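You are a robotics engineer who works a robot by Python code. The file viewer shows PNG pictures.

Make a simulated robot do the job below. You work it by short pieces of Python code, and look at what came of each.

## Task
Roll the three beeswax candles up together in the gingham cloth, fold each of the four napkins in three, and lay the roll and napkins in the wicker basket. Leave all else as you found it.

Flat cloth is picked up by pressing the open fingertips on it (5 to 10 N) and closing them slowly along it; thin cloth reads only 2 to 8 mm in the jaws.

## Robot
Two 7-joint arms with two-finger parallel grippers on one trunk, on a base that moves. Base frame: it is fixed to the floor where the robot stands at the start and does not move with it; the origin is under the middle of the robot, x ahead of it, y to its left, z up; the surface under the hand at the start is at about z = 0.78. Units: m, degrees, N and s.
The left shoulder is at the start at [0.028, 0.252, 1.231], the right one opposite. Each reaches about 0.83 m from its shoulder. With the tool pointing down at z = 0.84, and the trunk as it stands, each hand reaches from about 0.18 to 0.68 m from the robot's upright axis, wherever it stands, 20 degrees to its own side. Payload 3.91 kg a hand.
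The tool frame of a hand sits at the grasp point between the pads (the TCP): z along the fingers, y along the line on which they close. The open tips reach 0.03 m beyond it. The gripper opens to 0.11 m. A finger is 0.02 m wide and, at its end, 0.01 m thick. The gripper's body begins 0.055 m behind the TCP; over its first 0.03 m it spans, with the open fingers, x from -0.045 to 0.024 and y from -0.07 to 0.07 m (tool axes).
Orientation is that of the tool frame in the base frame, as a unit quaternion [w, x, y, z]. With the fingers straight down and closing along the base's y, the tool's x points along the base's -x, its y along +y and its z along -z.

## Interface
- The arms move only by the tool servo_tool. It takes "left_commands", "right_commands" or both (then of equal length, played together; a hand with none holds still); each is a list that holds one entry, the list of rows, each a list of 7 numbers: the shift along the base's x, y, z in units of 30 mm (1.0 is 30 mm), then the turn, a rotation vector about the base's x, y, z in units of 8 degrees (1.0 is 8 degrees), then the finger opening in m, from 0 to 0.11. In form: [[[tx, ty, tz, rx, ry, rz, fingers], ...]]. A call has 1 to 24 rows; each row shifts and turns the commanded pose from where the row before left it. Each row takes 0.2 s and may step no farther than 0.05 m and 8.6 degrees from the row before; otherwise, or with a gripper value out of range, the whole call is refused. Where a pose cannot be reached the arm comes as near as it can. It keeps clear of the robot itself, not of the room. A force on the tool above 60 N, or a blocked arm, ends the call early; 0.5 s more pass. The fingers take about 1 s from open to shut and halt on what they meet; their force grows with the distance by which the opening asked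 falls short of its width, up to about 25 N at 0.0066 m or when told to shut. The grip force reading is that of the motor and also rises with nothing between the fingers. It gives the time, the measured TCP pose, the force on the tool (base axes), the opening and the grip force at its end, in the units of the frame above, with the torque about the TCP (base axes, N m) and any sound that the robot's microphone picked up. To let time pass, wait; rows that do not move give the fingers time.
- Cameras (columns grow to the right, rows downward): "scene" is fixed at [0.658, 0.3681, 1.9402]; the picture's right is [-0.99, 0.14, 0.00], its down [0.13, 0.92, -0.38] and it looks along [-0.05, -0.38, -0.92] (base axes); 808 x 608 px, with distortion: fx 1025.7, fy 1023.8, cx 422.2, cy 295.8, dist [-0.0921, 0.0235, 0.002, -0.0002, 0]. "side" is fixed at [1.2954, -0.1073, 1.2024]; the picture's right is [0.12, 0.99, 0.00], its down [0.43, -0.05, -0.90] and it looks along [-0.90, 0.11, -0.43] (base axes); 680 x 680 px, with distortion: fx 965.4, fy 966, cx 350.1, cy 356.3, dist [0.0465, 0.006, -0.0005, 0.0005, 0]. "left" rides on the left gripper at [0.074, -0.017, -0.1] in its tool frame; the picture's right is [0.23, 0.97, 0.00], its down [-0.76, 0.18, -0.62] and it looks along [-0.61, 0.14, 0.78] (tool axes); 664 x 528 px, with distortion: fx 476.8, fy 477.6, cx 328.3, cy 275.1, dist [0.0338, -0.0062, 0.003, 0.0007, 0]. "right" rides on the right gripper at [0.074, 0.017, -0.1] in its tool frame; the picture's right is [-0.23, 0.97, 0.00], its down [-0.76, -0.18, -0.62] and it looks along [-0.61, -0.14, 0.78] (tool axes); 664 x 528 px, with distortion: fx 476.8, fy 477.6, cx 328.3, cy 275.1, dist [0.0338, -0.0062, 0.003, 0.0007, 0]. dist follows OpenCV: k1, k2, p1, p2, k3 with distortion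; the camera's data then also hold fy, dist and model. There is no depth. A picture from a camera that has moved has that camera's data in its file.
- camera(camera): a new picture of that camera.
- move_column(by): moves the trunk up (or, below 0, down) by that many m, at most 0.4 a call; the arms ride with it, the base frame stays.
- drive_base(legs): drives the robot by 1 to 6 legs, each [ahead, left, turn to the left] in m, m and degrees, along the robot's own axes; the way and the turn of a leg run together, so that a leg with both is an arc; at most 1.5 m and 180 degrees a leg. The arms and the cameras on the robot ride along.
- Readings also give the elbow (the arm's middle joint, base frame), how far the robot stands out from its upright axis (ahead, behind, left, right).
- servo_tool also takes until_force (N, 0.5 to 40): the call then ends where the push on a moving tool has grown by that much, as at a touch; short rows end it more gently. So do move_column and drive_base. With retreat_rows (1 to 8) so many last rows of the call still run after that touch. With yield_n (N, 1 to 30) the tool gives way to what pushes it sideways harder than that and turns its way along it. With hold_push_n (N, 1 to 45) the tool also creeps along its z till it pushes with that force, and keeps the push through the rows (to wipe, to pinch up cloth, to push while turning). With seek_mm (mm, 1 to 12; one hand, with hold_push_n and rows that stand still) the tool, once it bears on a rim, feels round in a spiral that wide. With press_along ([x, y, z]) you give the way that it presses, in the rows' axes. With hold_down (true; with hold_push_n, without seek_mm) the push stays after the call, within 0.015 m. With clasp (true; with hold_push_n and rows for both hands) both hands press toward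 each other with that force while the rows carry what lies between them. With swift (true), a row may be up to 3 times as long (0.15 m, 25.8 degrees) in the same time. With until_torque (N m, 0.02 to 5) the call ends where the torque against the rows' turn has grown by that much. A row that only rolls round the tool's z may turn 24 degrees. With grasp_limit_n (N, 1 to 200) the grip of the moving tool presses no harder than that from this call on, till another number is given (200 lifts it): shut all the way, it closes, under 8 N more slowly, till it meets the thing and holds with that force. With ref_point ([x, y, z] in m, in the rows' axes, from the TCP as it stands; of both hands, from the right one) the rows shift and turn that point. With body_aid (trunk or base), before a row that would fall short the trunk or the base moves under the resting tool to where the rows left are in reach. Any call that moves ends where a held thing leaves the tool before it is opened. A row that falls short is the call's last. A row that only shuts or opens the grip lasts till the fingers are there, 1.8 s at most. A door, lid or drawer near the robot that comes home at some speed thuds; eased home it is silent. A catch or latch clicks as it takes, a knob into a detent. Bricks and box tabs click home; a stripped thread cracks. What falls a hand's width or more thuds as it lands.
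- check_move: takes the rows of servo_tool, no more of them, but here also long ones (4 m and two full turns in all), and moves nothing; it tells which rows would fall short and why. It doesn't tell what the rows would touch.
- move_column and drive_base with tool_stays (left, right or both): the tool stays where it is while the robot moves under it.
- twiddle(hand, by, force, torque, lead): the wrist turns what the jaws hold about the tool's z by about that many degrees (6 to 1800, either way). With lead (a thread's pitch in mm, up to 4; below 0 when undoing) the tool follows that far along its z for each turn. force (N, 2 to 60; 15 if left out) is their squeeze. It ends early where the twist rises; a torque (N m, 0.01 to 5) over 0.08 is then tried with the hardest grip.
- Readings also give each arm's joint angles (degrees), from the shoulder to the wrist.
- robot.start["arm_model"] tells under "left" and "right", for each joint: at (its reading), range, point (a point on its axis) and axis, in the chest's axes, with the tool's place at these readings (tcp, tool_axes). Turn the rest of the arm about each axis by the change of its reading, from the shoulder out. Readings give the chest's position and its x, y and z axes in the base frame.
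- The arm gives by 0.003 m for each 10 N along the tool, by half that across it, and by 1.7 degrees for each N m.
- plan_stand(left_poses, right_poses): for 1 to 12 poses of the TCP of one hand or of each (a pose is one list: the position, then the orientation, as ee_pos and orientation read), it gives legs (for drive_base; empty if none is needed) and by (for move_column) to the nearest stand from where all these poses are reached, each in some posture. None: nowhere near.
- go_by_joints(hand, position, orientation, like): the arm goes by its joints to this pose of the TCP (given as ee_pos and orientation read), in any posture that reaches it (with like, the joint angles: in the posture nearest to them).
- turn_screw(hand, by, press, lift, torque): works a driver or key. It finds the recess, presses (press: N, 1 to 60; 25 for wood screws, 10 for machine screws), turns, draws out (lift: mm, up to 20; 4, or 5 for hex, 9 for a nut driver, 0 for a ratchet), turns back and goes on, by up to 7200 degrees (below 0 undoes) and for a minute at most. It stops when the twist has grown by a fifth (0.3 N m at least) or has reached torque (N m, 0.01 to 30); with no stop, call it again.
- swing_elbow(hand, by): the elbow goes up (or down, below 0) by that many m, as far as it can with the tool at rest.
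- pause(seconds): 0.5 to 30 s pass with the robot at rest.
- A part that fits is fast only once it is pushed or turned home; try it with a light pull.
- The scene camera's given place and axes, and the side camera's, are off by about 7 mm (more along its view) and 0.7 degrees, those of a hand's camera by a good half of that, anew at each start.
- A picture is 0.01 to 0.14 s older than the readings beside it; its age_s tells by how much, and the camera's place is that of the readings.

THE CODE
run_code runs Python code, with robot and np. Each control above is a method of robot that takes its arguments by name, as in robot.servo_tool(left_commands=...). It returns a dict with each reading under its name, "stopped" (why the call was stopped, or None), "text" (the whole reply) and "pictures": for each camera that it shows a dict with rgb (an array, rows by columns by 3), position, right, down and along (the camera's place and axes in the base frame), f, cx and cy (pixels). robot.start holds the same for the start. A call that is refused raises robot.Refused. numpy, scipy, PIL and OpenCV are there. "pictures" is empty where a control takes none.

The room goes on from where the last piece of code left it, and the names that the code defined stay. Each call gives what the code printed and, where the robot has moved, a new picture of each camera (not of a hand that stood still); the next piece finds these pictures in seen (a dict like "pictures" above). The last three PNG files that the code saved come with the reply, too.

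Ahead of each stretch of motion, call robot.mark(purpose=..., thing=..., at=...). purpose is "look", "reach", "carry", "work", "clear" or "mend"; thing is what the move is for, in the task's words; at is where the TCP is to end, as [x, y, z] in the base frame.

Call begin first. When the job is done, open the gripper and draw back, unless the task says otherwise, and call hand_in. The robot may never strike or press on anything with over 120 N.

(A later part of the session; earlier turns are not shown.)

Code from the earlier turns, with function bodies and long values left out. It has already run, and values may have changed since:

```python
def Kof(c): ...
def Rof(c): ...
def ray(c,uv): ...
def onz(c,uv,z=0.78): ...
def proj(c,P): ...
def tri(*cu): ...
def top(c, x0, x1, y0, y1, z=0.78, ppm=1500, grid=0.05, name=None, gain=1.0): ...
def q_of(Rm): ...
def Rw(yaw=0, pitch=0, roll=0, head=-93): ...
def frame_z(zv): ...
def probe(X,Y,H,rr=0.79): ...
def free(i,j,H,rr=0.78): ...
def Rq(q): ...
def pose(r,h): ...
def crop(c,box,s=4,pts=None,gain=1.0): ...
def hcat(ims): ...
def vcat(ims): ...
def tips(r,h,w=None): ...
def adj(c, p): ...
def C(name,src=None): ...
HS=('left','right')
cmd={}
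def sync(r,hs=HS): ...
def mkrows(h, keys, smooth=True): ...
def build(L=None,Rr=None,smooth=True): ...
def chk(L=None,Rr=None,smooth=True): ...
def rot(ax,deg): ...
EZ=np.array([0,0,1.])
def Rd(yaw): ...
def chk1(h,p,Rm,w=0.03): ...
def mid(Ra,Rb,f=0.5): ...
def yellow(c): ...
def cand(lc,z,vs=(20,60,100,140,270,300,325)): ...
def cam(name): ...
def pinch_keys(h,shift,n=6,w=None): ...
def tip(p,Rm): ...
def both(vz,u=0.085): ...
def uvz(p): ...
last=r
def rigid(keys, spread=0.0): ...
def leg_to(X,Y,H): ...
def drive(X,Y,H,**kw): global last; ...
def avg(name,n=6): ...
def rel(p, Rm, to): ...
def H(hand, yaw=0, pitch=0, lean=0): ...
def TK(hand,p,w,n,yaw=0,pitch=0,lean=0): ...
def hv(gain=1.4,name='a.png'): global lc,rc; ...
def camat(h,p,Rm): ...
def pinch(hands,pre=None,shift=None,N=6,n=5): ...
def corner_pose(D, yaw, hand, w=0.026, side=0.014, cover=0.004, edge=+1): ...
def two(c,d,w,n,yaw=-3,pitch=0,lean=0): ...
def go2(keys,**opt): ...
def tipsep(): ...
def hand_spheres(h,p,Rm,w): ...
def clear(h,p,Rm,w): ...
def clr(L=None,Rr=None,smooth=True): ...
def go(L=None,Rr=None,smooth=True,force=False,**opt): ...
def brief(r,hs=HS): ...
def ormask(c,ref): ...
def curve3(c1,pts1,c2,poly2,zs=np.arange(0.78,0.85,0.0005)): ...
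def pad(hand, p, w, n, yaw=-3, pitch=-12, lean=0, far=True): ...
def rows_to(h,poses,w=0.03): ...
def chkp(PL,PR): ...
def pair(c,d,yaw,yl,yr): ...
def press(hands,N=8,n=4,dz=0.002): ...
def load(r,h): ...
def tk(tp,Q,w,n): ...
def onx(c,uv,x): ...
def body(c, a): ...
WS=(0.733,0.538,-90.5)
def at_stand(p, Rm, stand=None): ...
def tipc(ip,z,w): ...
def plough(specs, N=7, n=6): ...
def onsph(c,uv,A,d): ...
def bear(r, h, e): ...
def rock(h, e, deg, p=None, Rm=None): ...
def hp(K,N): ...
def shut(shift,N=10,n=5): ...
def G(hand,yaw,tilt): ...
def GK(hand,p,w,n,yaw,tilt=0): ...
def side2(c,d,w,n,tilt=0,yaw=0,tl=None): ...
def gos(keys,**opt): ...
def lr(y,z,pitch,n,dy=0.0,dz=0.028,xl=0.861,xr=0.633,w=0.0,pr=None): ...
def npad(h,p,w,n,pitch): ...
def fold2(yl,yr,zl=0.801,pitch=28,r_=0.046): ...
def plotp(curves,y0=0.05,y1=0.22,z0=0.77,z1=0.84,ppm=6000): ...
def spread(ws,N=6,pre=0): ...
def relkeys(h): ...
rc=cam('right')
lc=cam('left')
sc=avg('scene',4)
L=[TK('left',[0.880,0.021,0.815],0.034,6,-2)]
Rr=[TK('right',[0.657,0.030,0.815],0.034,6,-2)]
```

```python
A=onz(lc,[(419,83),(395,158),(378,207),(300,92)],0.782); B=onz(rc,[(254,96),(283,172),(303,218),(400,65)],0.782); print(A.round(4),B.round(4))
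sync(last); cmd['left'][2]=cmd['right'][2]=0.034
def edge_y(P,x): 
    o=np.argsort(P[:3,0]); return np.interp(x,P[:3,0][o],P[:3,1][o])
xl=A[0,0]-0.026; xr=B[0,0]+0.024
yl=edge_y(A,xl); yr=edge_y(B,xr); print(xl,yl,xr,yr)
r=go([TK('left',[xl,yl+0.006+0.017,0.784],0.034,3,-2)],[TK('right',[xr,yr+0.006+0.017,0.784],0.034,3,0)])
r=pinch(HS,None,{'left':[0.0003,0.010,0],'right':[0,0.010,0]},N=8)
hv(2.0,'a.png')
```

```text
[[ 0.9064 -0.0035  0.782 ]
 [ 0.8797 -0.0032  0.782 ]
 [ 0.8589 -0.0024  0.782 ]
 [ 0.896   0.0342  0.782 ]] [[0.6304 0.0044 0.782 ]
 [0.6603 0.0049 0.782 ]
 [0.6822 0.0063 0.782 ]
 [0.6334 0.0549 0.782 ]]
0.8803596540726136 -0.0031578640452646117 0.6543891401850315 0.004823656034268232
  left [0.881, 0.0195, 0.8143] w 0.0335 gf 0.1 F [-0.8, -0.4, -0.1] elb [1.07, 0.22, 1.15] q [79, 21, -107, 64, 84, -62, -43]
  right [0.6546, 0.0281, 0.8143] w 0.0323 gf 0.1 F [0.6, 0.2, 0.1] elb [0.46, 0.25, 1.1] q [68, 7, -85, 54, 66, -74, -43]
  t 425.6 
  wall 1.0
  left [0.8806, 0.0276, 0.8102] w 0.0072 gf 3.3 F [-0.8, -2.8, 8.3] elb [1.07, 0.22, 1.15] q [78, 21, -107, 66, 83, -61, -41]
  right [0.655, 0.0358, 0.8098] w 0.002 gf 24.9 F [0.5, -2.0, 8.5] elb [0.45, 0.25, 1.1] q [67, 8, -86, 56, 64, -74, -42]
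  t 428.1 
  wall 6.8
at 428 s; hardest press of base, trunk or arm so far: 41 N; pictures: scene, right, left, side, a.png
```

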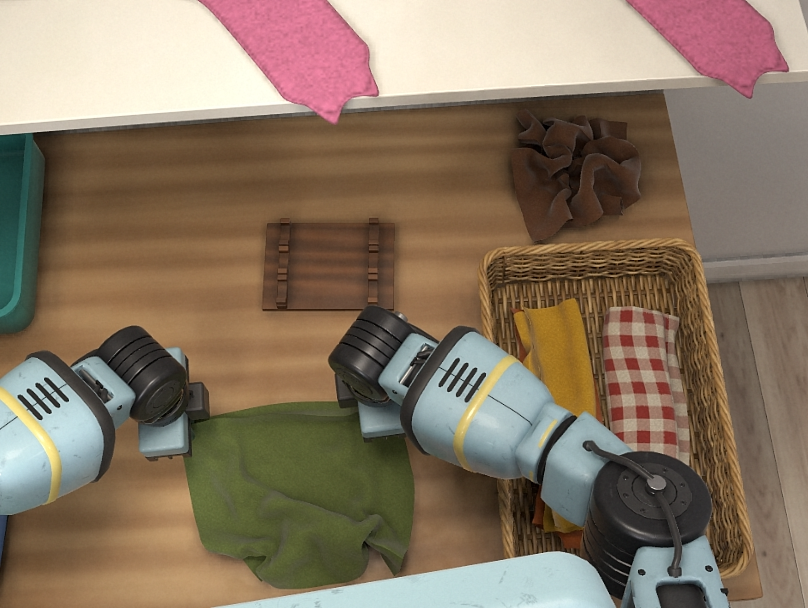

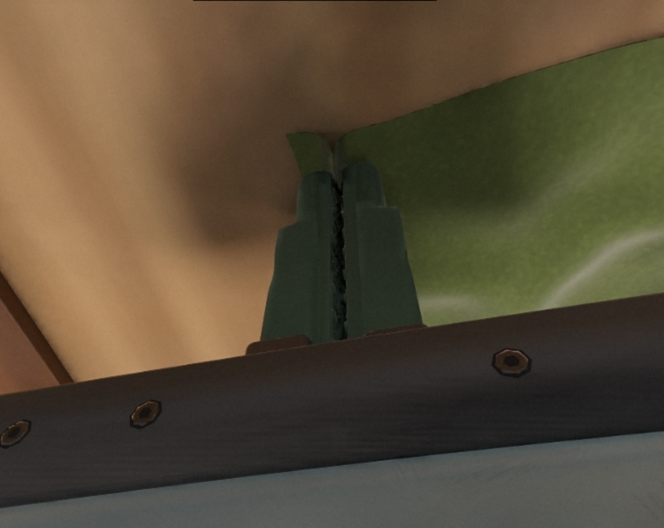

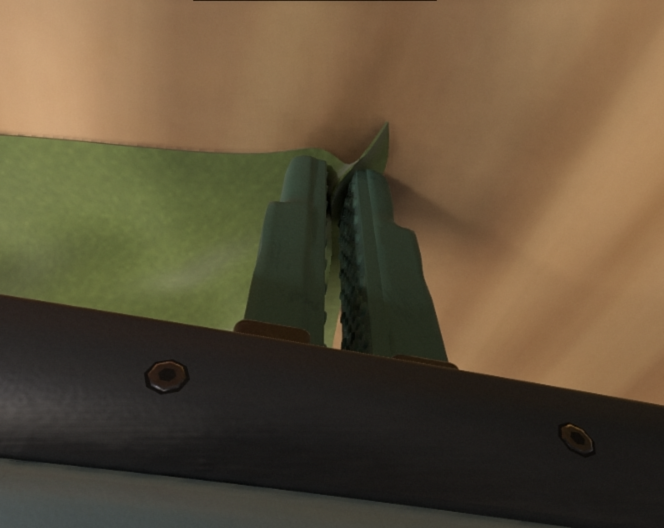

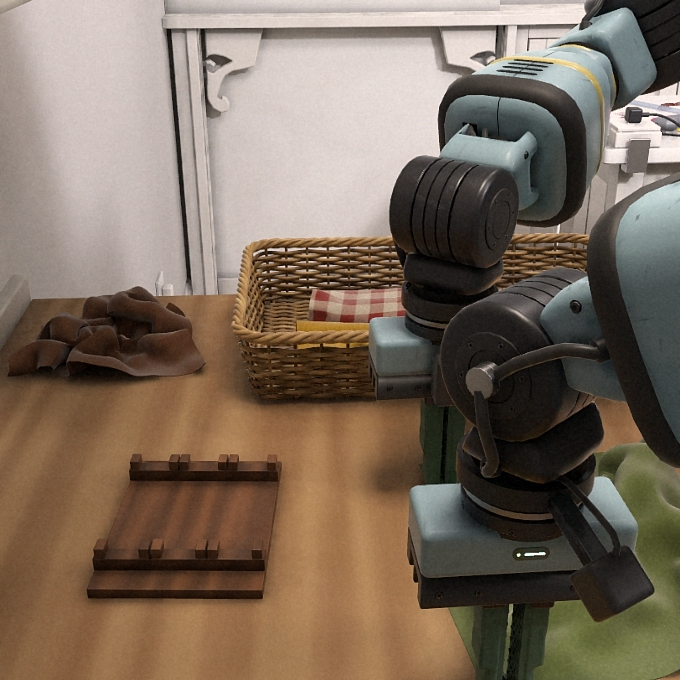

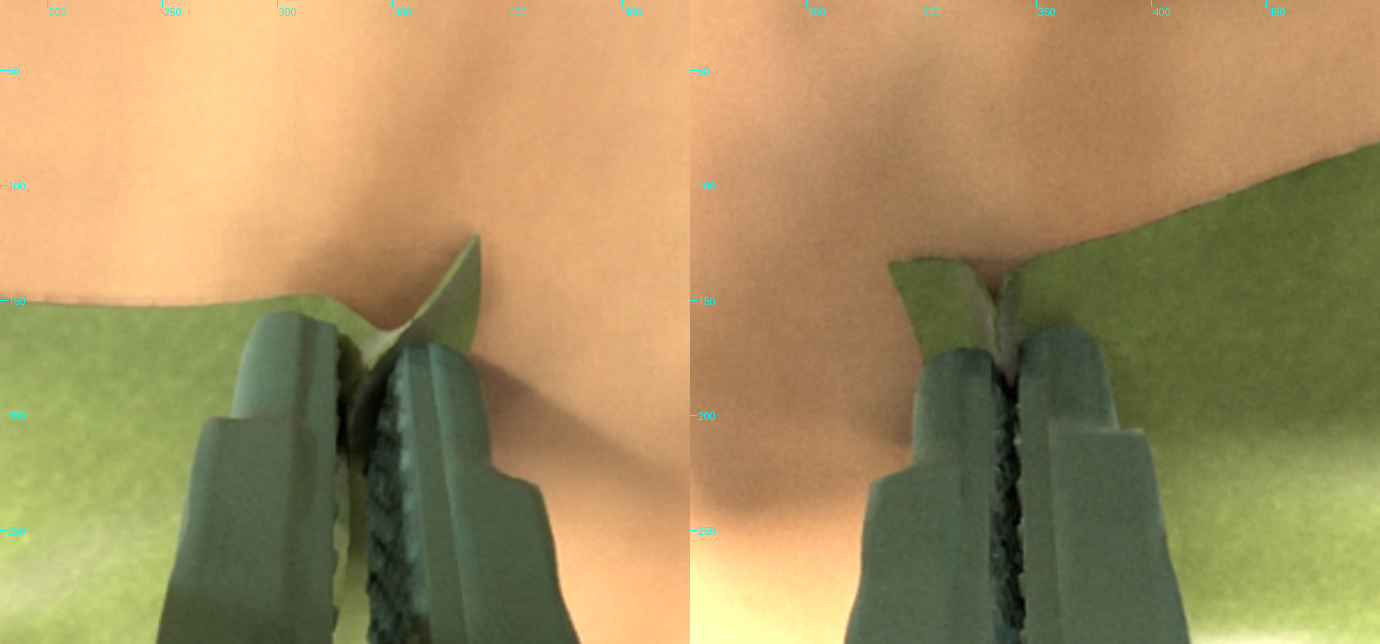

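```python
robot.mark(purpose='work',thing='green napkin',at=[0.87,0.02,1.09])
r=go([(cmd['left'][0]+0.004*EZ,None,0.0,2),TK('left',[0.879,0.04,0.85],0.0,3,-1,8)],[(cmd['right'][0]+0.004*EZ,None,0.0,2),TK('right',[0.653,0.044,0.85],0.0,3,0,8)])
sd=cam('side'); hv(2.0,'a.png'); crop(sd,(400,400,680,680),3,None,1.3).save('b.png')
```

```text
off left [ 0.2  1.8 -1.3] 0.5
  off right [-0.8  1.6 -1.3] 0.5
  left [0.8793, 0.046, 0.8784] w 0.0021 gf 23.6 F [-0.7, -0.5, -0.2] elb [1.11, 0.22, 1.2] q [86, 29, -109, 88, 74, -62, -25]
  right [0.6522, 0.0498, 0.8784] w 0.002 gf 25.3 F [0.6, 0.3, 0.1] elb [0.4, 0.25, 1.12] q [70, 17, -85, 79, 59, -79, -28]
  t 429.7 
  wall 4.4
at 430 s; hardest press of base, trunk or arm so far: 41 N; pictures: scene, right, left, side, a.png, b.png
```

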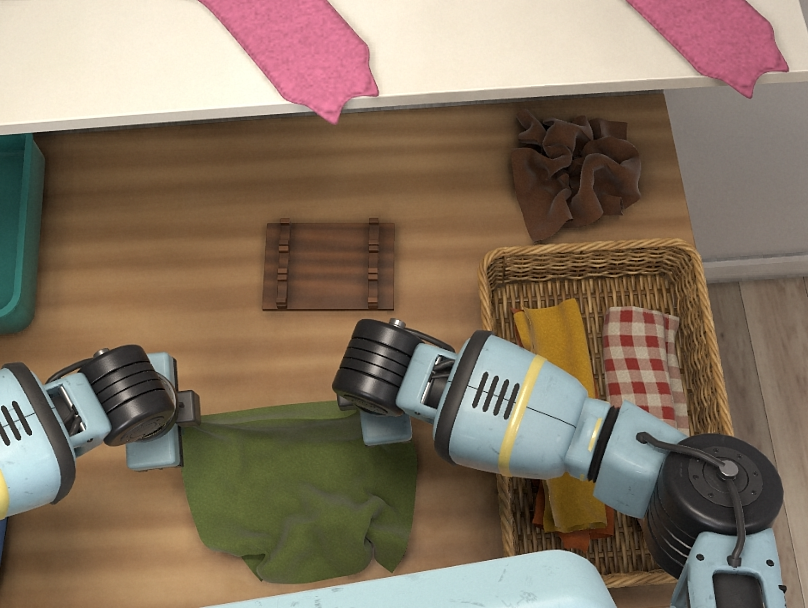

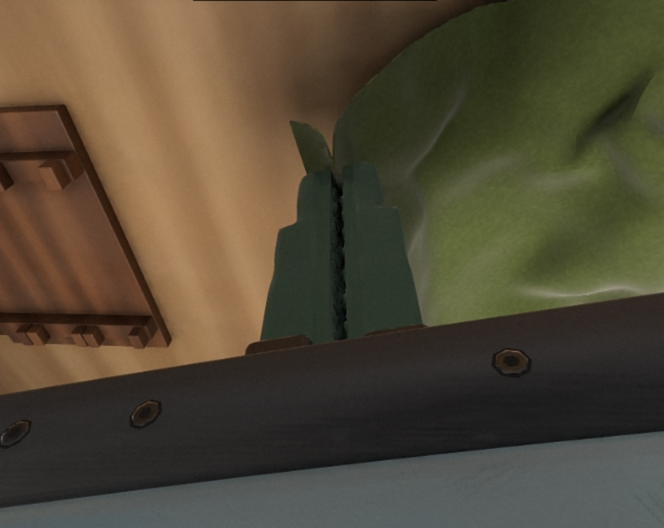

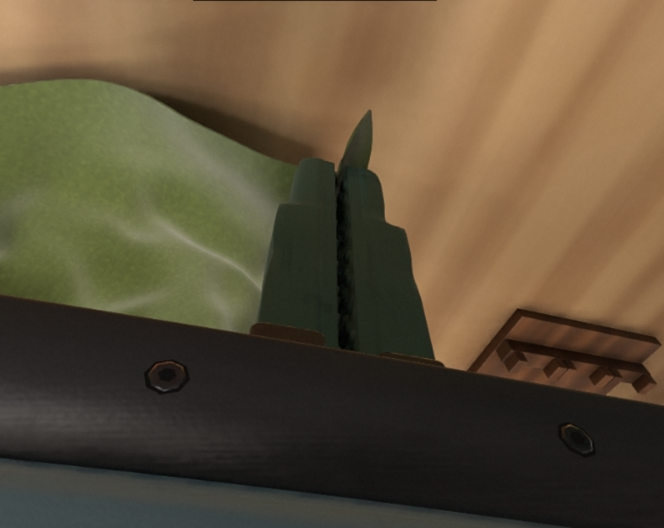

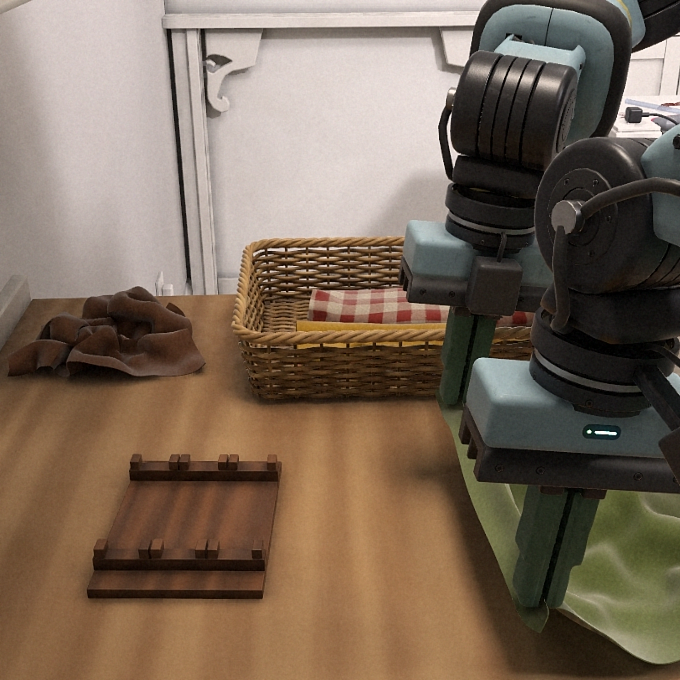

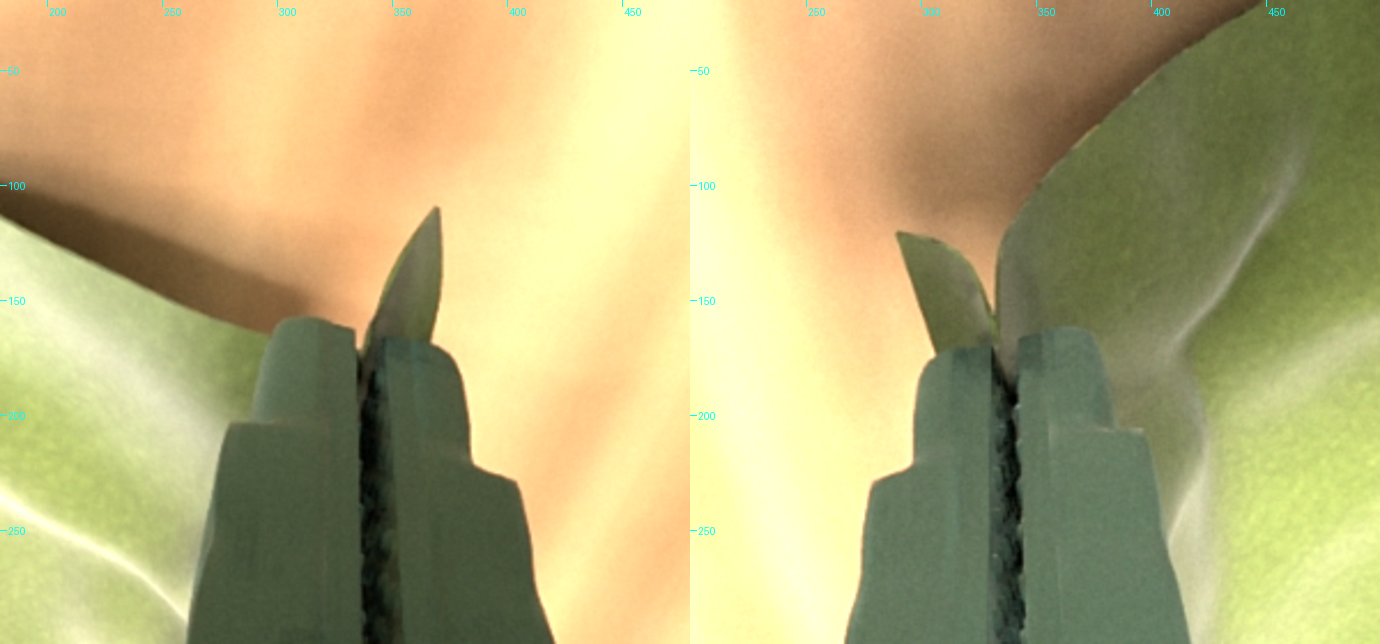

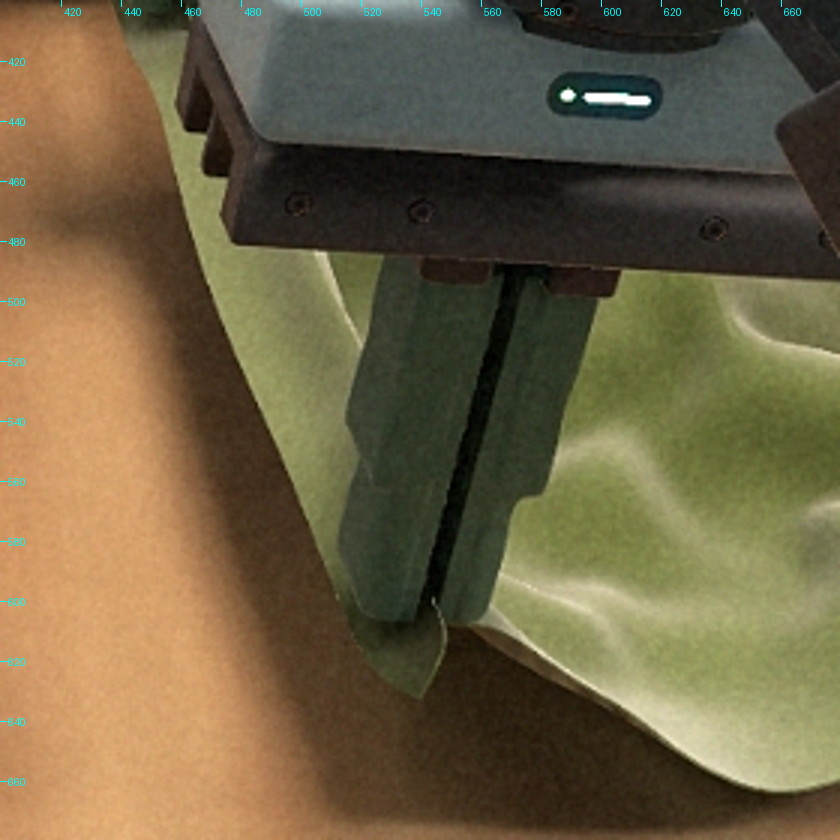

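```python
r=go2([([0.762,0.045,0.96],0.228,0.0,4,0,22),([0.753,0.004,1.062],0.230,0.0,5,0,35)])
sd=cam('side'); sc=cam('scene'); crop(sd,(300,100,680,680),1.8,None,1.5).save('a.png')
print(tipsep())
```

```text
off left [ 0.7  2.7 -1.4] 0.4
  off right [ 0.   2.4 -1.6] 0.6
  left [0.8687, 0.0239, 1.0852] w 0.0021 gf 22.8 F [-0.4, -0.4, -0.9] elb [1.15, 0.24, 1.3] q [105, 37, -104, 112, 58, -73, -6]
  right [0.638, 0.0236, 1.085] w 0.002 gf 25.1 F [1.1, 0.2, 0.3] elb [0.35, 0.24, 1.21] q [86, 26, -80, 105, 49, -88, -16]
  t 432.1 
  wall 6.2
([array([0.86860702, 0.00683895, 1.06052386]), array([0.63790715, 0.00663331, 1.06025888])], np.float64(0.2307001142388774))
at 432 s; hardest press of base, trunk or arm so far: 41 N; pictures: scene, right, left, side, a.png
```

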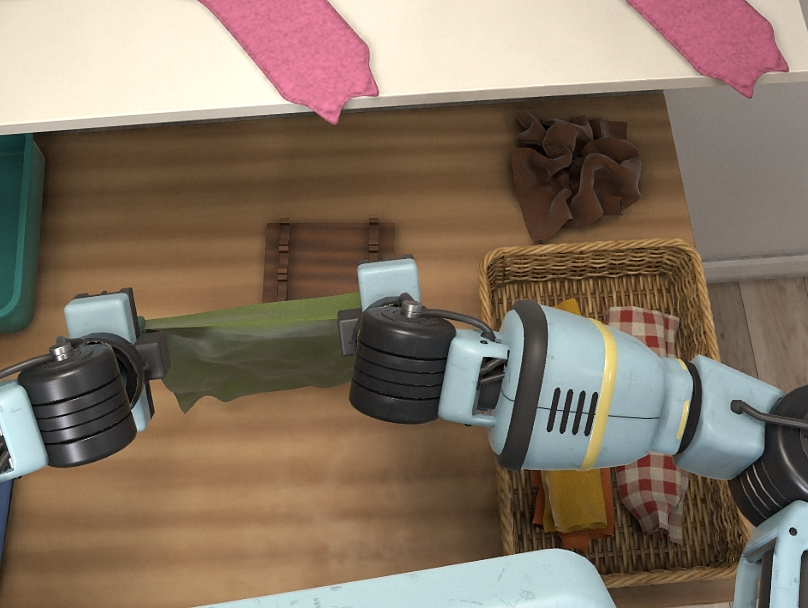

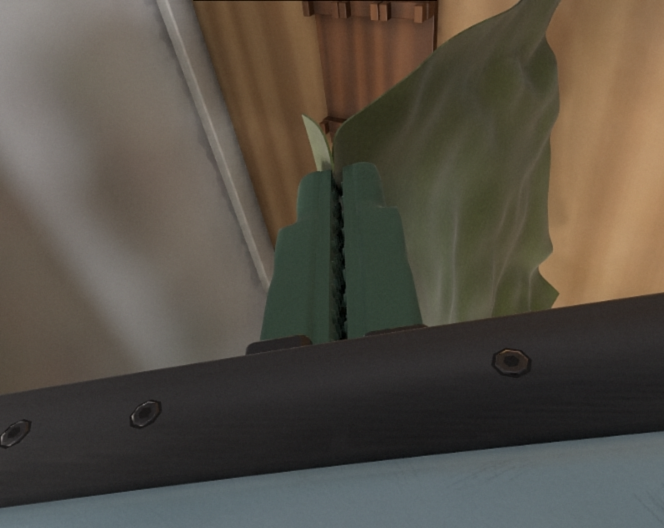

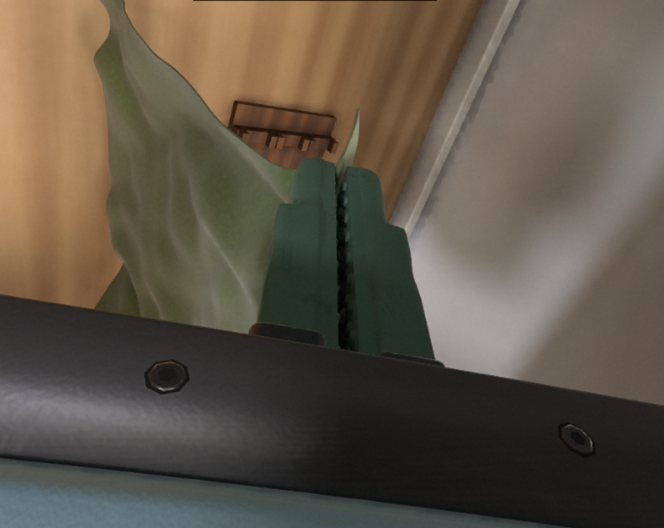

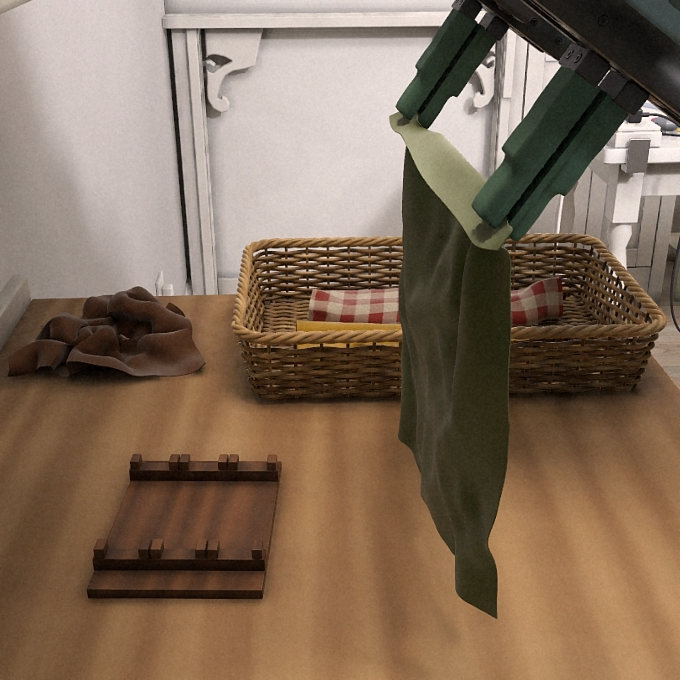

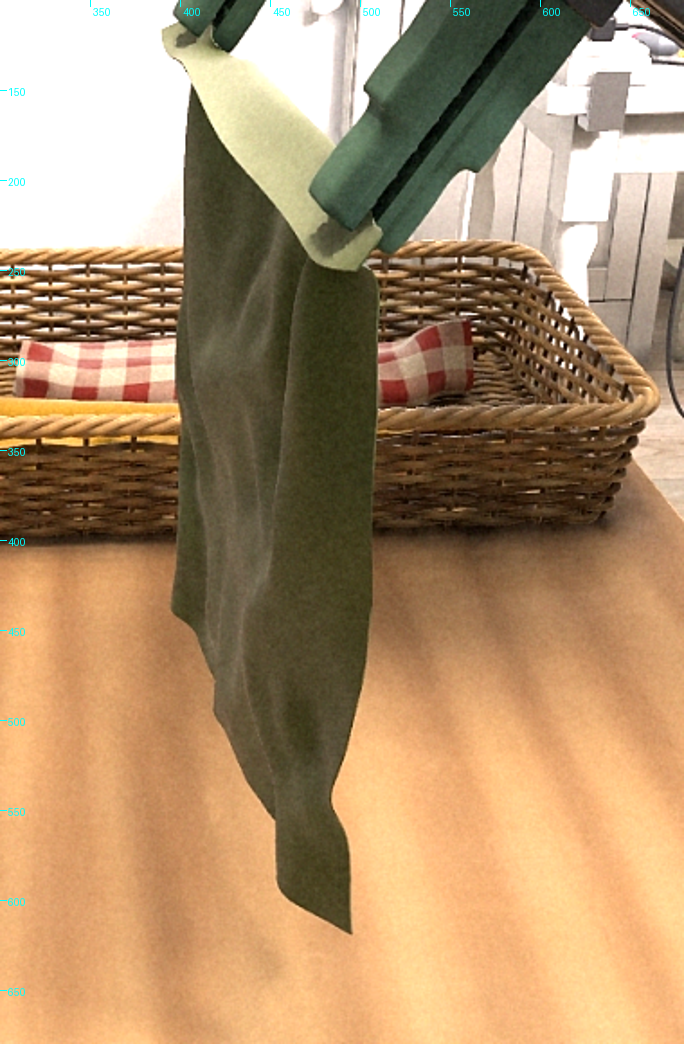

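```python
print(tri((sd,(497,618)),(sc,(185,413))))
print(onx(sd,(398,440),0.625),onx(sd,(497,618),0.885))
```

```text
(array([0.87845399, 0.02364576, 0.83496973]), [0.002, 0.002])
[0.625      0.01171662 0.80242465] [0.885      0.02359704 0.83959674]
at 432 s; hardest press of base, trunk or arm so far: 41 N; pictures: none, as the robot has not moved
```

```python
robot.mark(purpose='work',thing='green napkin',at=[0.868,0.192,0.87])
kw=dict(xl=0.8675,xr=0.6385,dz=0.024)
KK=[lr(0.012,1.012,33,3,**kw),lr(0.044,0.980,27,2,**kw),lr(0.123,0.907,13,4,**kw),lr(0.192,0.838,0,5,**kw)]
r=go([k[0] for k in KK],[k[1] for k in KK])
sd=cam('side'); sc=avg('scene',3); lc=cam('left'); rc=cam('right')
top(sc,0.55,1.0,-0.1,0.3,0.783,2000,gain=1.7).save('a.png')
```

```text
off left [ 0.5  2.6 -2. ] 0.6
  off right [-0.4  1.8 -1.4] 0.5
  left [0.868, 0.1946, 0.866] w 0.0021 gf 23.0 F [-1.1, -0.6, 0.0] elb [1.14, 0.24, 1.18] q [84, 35, -112, 112, 68, -67, -4]
  right [0.6381, 0.1938, 0.8906] w 0.002 gf 25.2 F [0.9, 0.1, 0.1] elb [0.34, 0.28, 1.11] q [66, 28, -87, 109, 62, -88, -11]
  t 435.9 
  wall 9.7
at 436 s; hardest press of base, trunk or arm so far: 41 N; pictures: scene, right, left, side, a.png
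```

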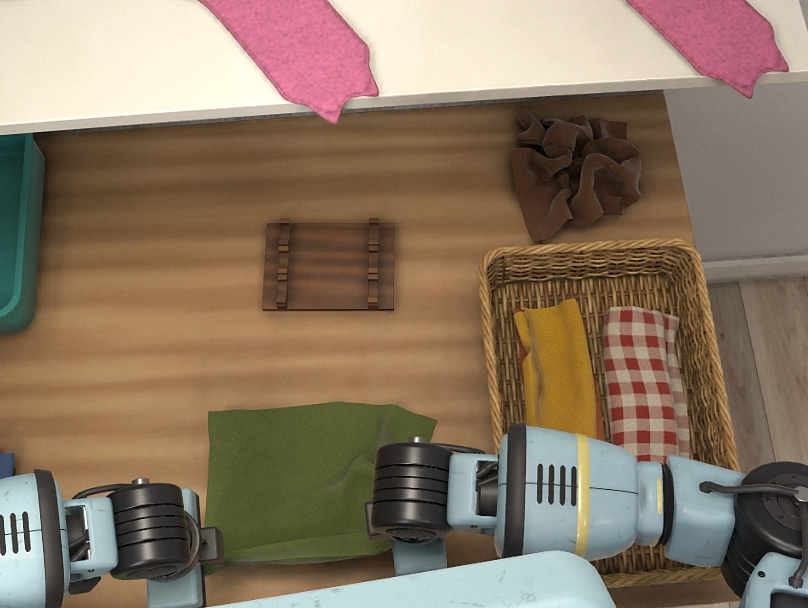

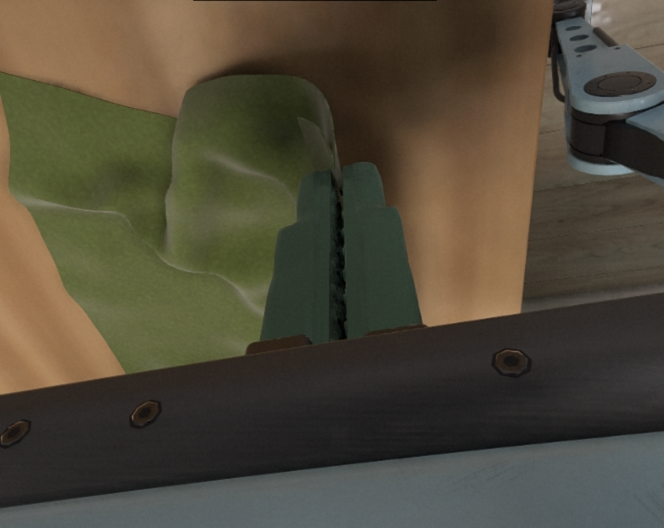

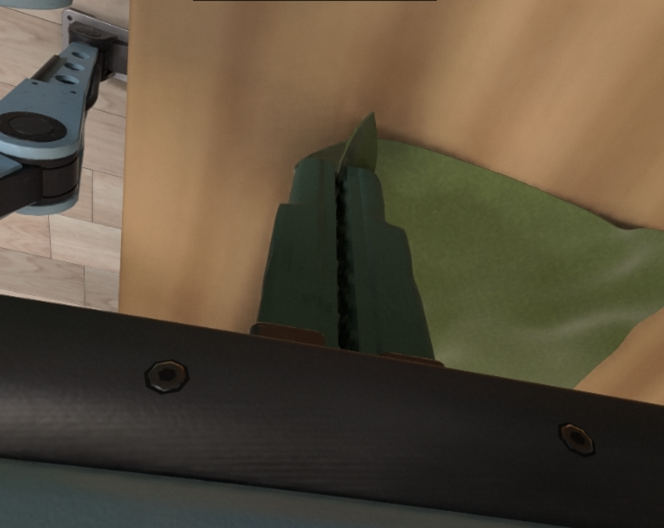

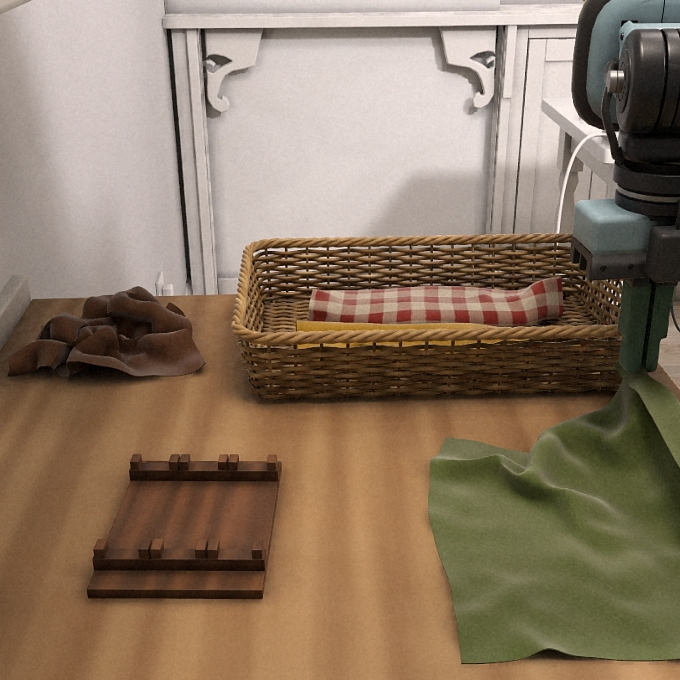

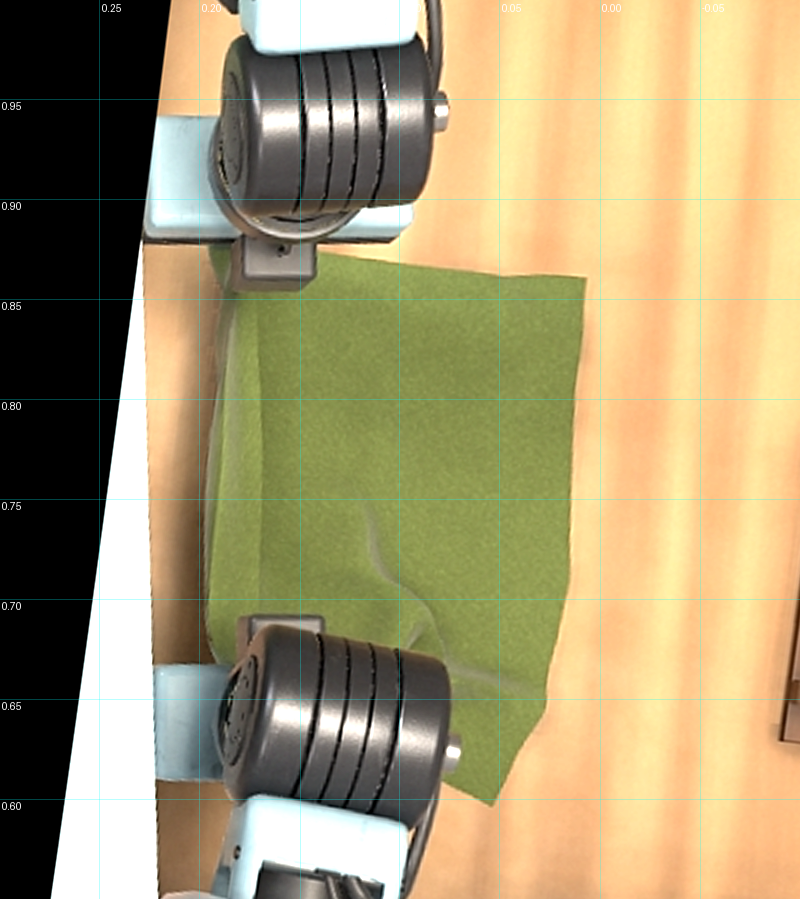

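```python
L=[TK('left',[0.869,0.243,0.836],0.0,4,-2,-6)]; Rr=[TK('right',[0.6415,0.266,0.855],0.0,4,-2,-6)]
chk(L,Rr)
r=go(L,Rr)
sd=cam('side'); sc=avg('scene',3); lc=cam('left'); rc=cam('right')
top(sc,0.55,1.0,-0.1,0.3,0.783,2000,gain=1.7).save('a.png')
```

```text
check: every row is in reach
  off left [ 0.1  2.7 -1.7] 0.2
  off right [-0.8  2.7 -1.7] 0.6
  left [0.869, 0.2426, 0.8641] w 0.0021 gf 23.2 F [-1.4, -0.8, 0.3] elb [1.15, 0.24, 1.18] q [83, 36, -114, 117, 70, -68, -4]
  right [0.6406, 0.2656, 0.8831] w 0.002 gf 24.9 F [1.0, 0.1, -0.2] elb [0.34, 0.29, 1.09] q [62, 29, -88, 117, 63, -91, -2]
  t 437.2 
  wall 3.5
at 437 s; hardest press of base, trunk or arm so far: 41 N; pictures: scene, right, left, side, a.png
```

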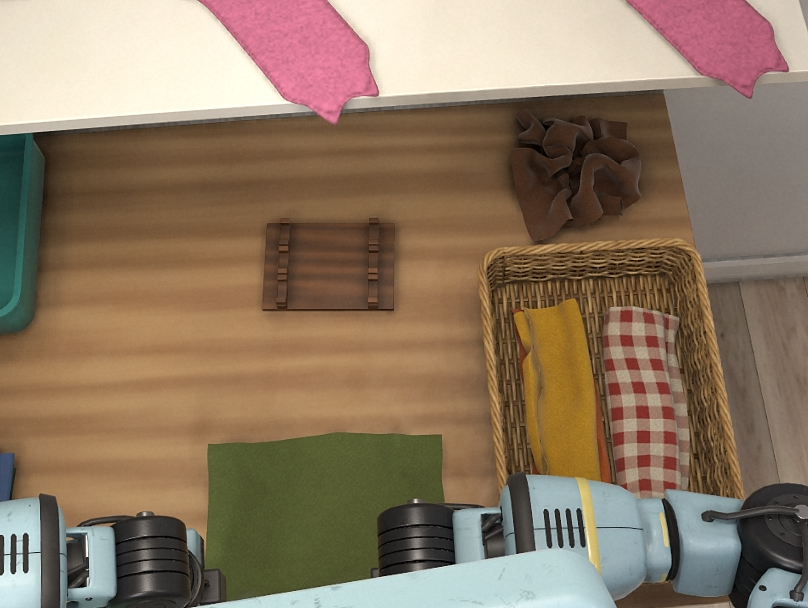

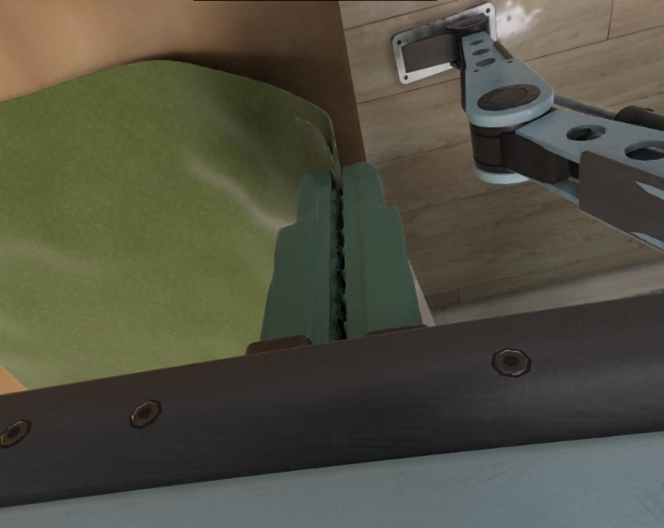

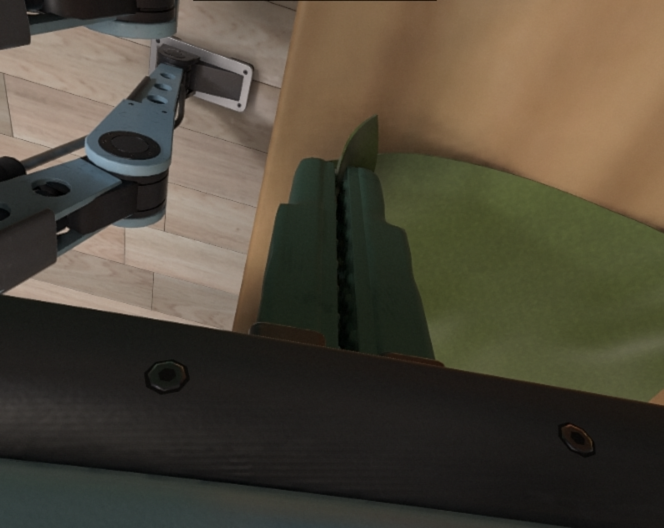

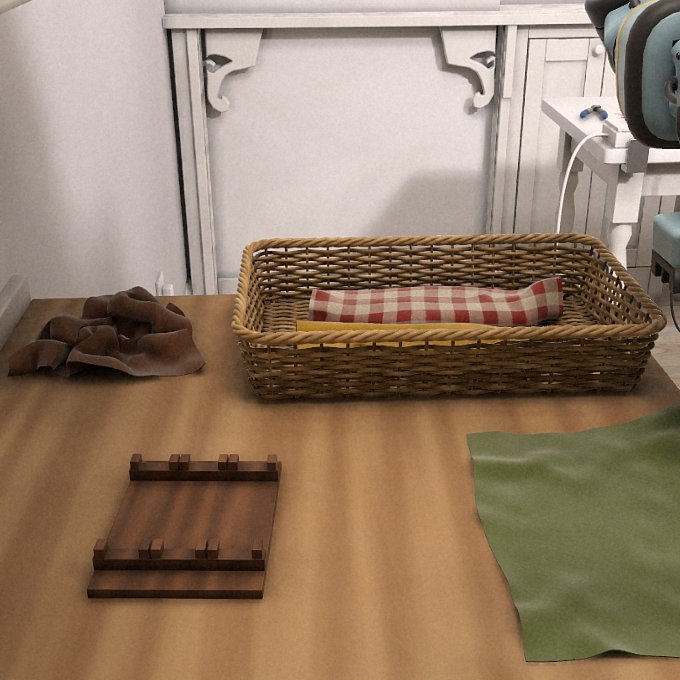

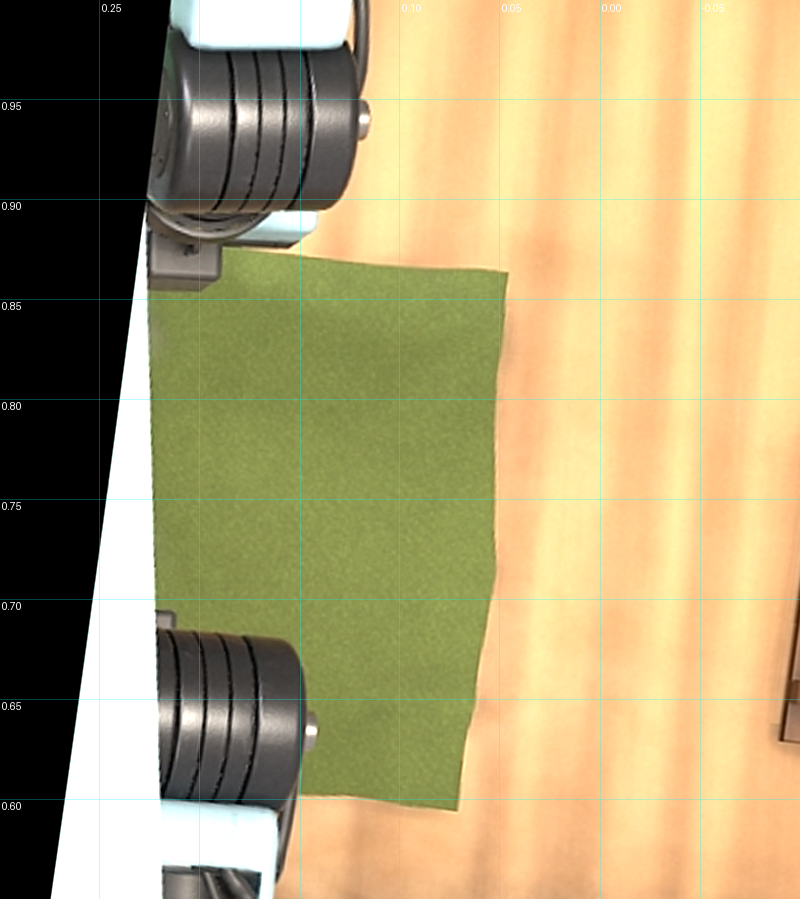

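```python
sync(last); cmd['left'][2]=cmd['right'][2]=0.0
robot.mark(purpose='work',thing='green napkin',at=[0.863,0.178,0.825])
L=[TK('left',[0.868,0.230,0.828],0.0,2,-4,-11),TK('left',[0.8655,0.206,0.818],0.0,2,-5,-17),TK('left',[0.8635,0.187,0.797],0.0,3,-5,-18)]
Rr=[TK('right',[0.6395,0.248,0.843],0.0,2,-4,-11),TK('right',[0.6365,0.217,0.830],0.0,2,-5,-17),TK('right',[0.6345,0.195,0.797],0.0,3,-5,-18)]
r=go(L,Rr)
sd=cam('side'); sc=avg('scene',3); lc=cam('left'); rc=cam('right')
hcat([crop(lc,(120,0,620,330),1.6,None,2.0),crop(rc,(60,0,560,330),1.6,None,2.0)]).save('b.png')
top(sc,0.55,1.0,-0.0,0.3,0.785,2000,gain=1.7).save('a.png')
```

```text
left [0.8625, 0.1784, 0.8254] w 0.0021 gf 22.4 F [-1.1, -0.8, 0.4] elb [1.1, 0.23, 1.16] q [79, 27, -110, 90, 89, -71, -30]
  right [0.6336, 0.1845, 0.8262] w 0.002 gf 24.7 F [0.5, 0.3, -0.2] elb [0.37, 0.28, 1.08] q [61, 23, -85, 87, 74, -86, -24]
  t 439.4 
  wall 5.4
at 439 s; hardest press of base, trunk or arm so far: 41 N; pictures: scene, right, left, side, b.png, a.png
```

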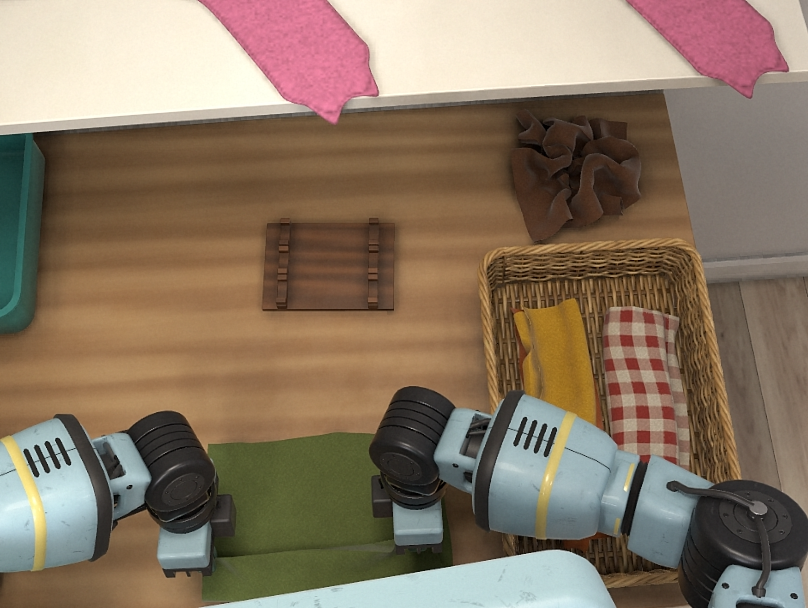

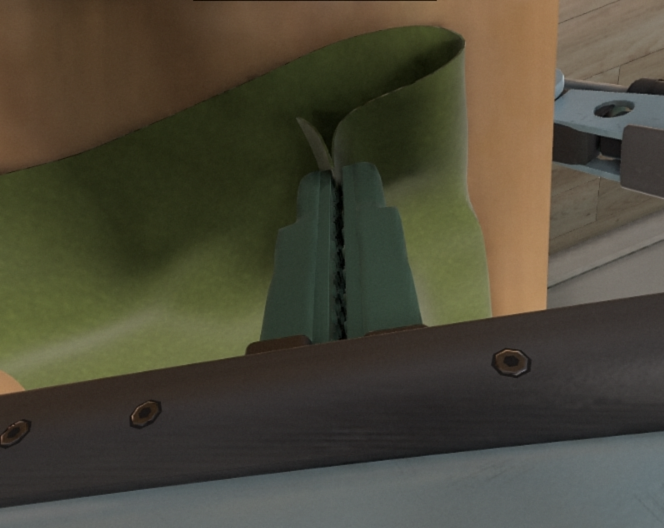

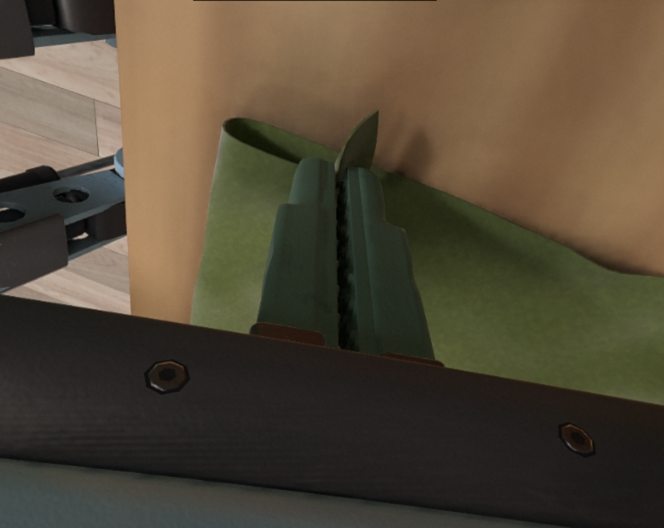

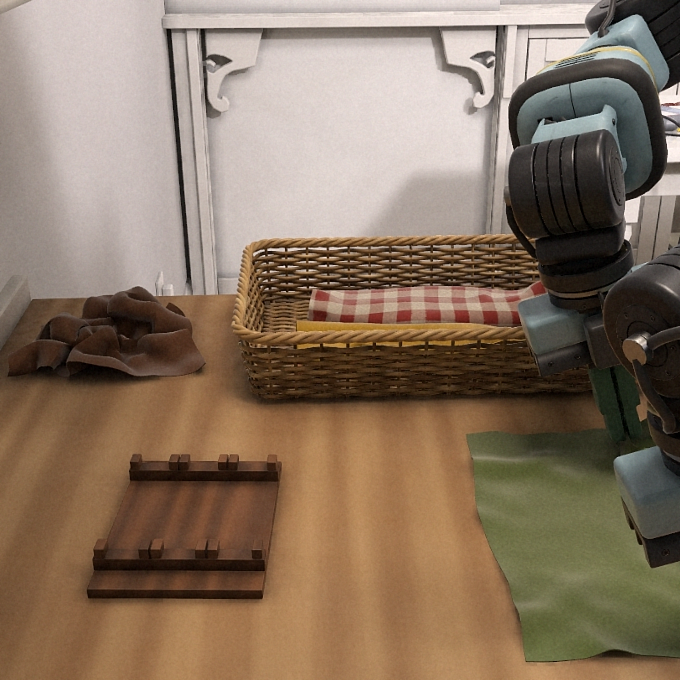

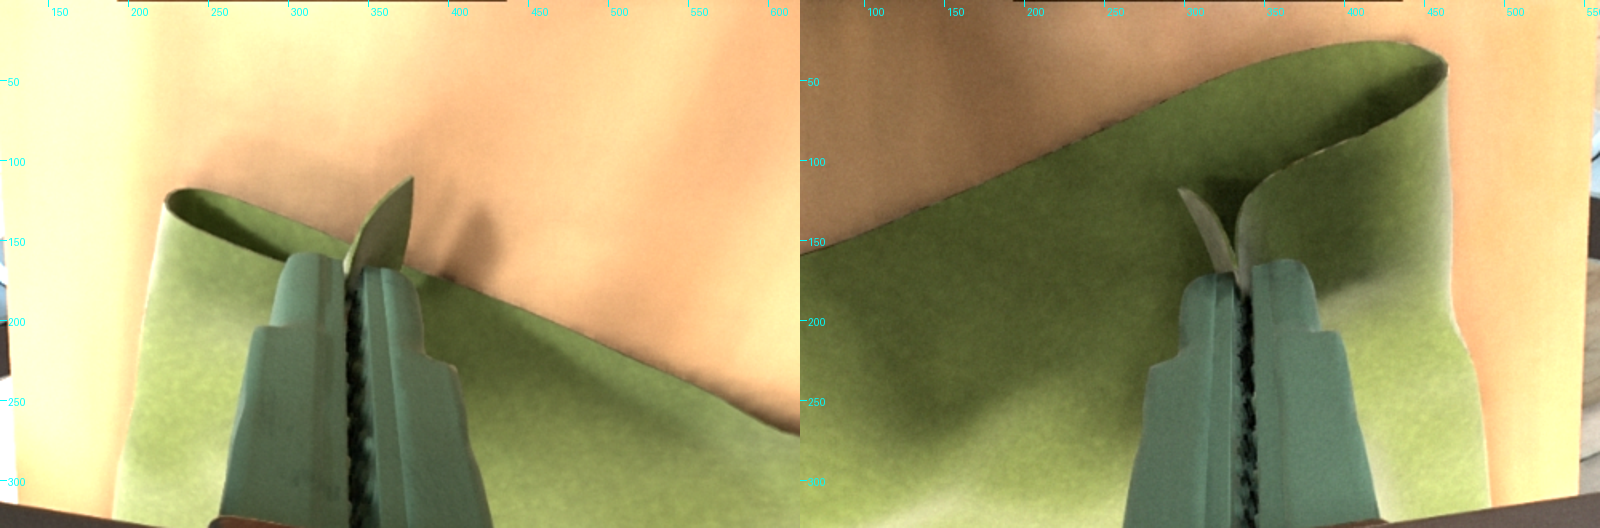

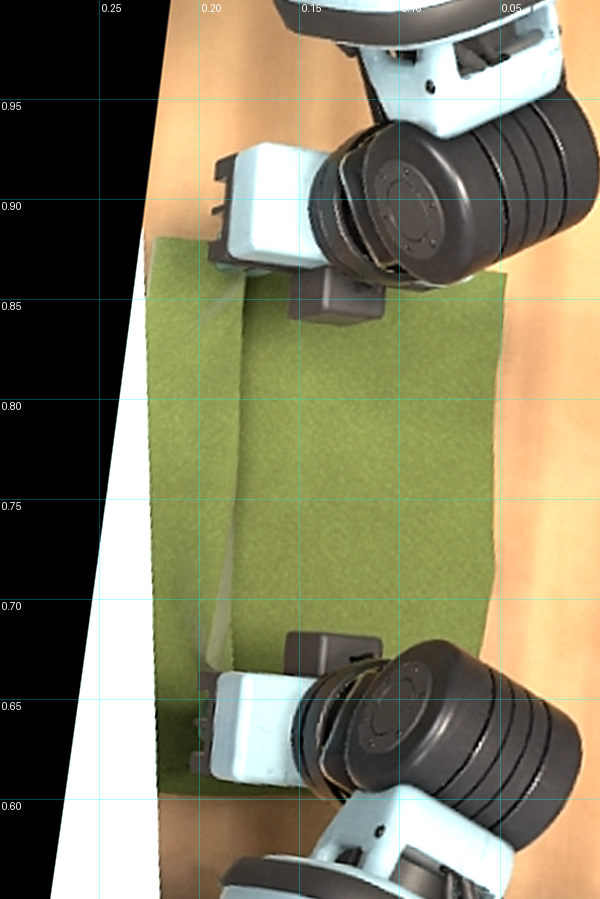

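```python
print(onz(lc,[(222,125),(205,240),(380,111)],0.79).round(4),onz(rc,[(464,42),(468,190),(485,280),(297,117)],0.79).round(4))
print(onz(lc,[(240,118),(400,175),(560,243)],0.782).round(4),onz(rc,[(420,26),(250,78),(60,160)],0.782).round(4))
crop(sc,(190,520,470,608),5,None,2.0).save('a.png')
```

```text
[[0.8725 0.2276 0.79  ]
 [0.8272 0.2337 0.79  ]
 [0.8886 0.1795 0.79  ]] [[0.6082 0.2438 0.79  ]
 [0.6582 0.2387 0.79  ]
 [0.7045 0.2406 0.79  ]
 [0.6084 0.1892 0.79  ]]
[[0.873  0.2253 0.782 ]
 [0.8686 0.1703 0.782 ]
 [0.8609 0.1184 0.782 ]] [[0.6013 0.2346 0.782 ]
 [0.5955 0.1813 0.782 ]
 [0.5956 0.1232 0.782 ]]
at 439 s; hardest press of base, trunk or arm so far: 41 N; pictures: a.png
```

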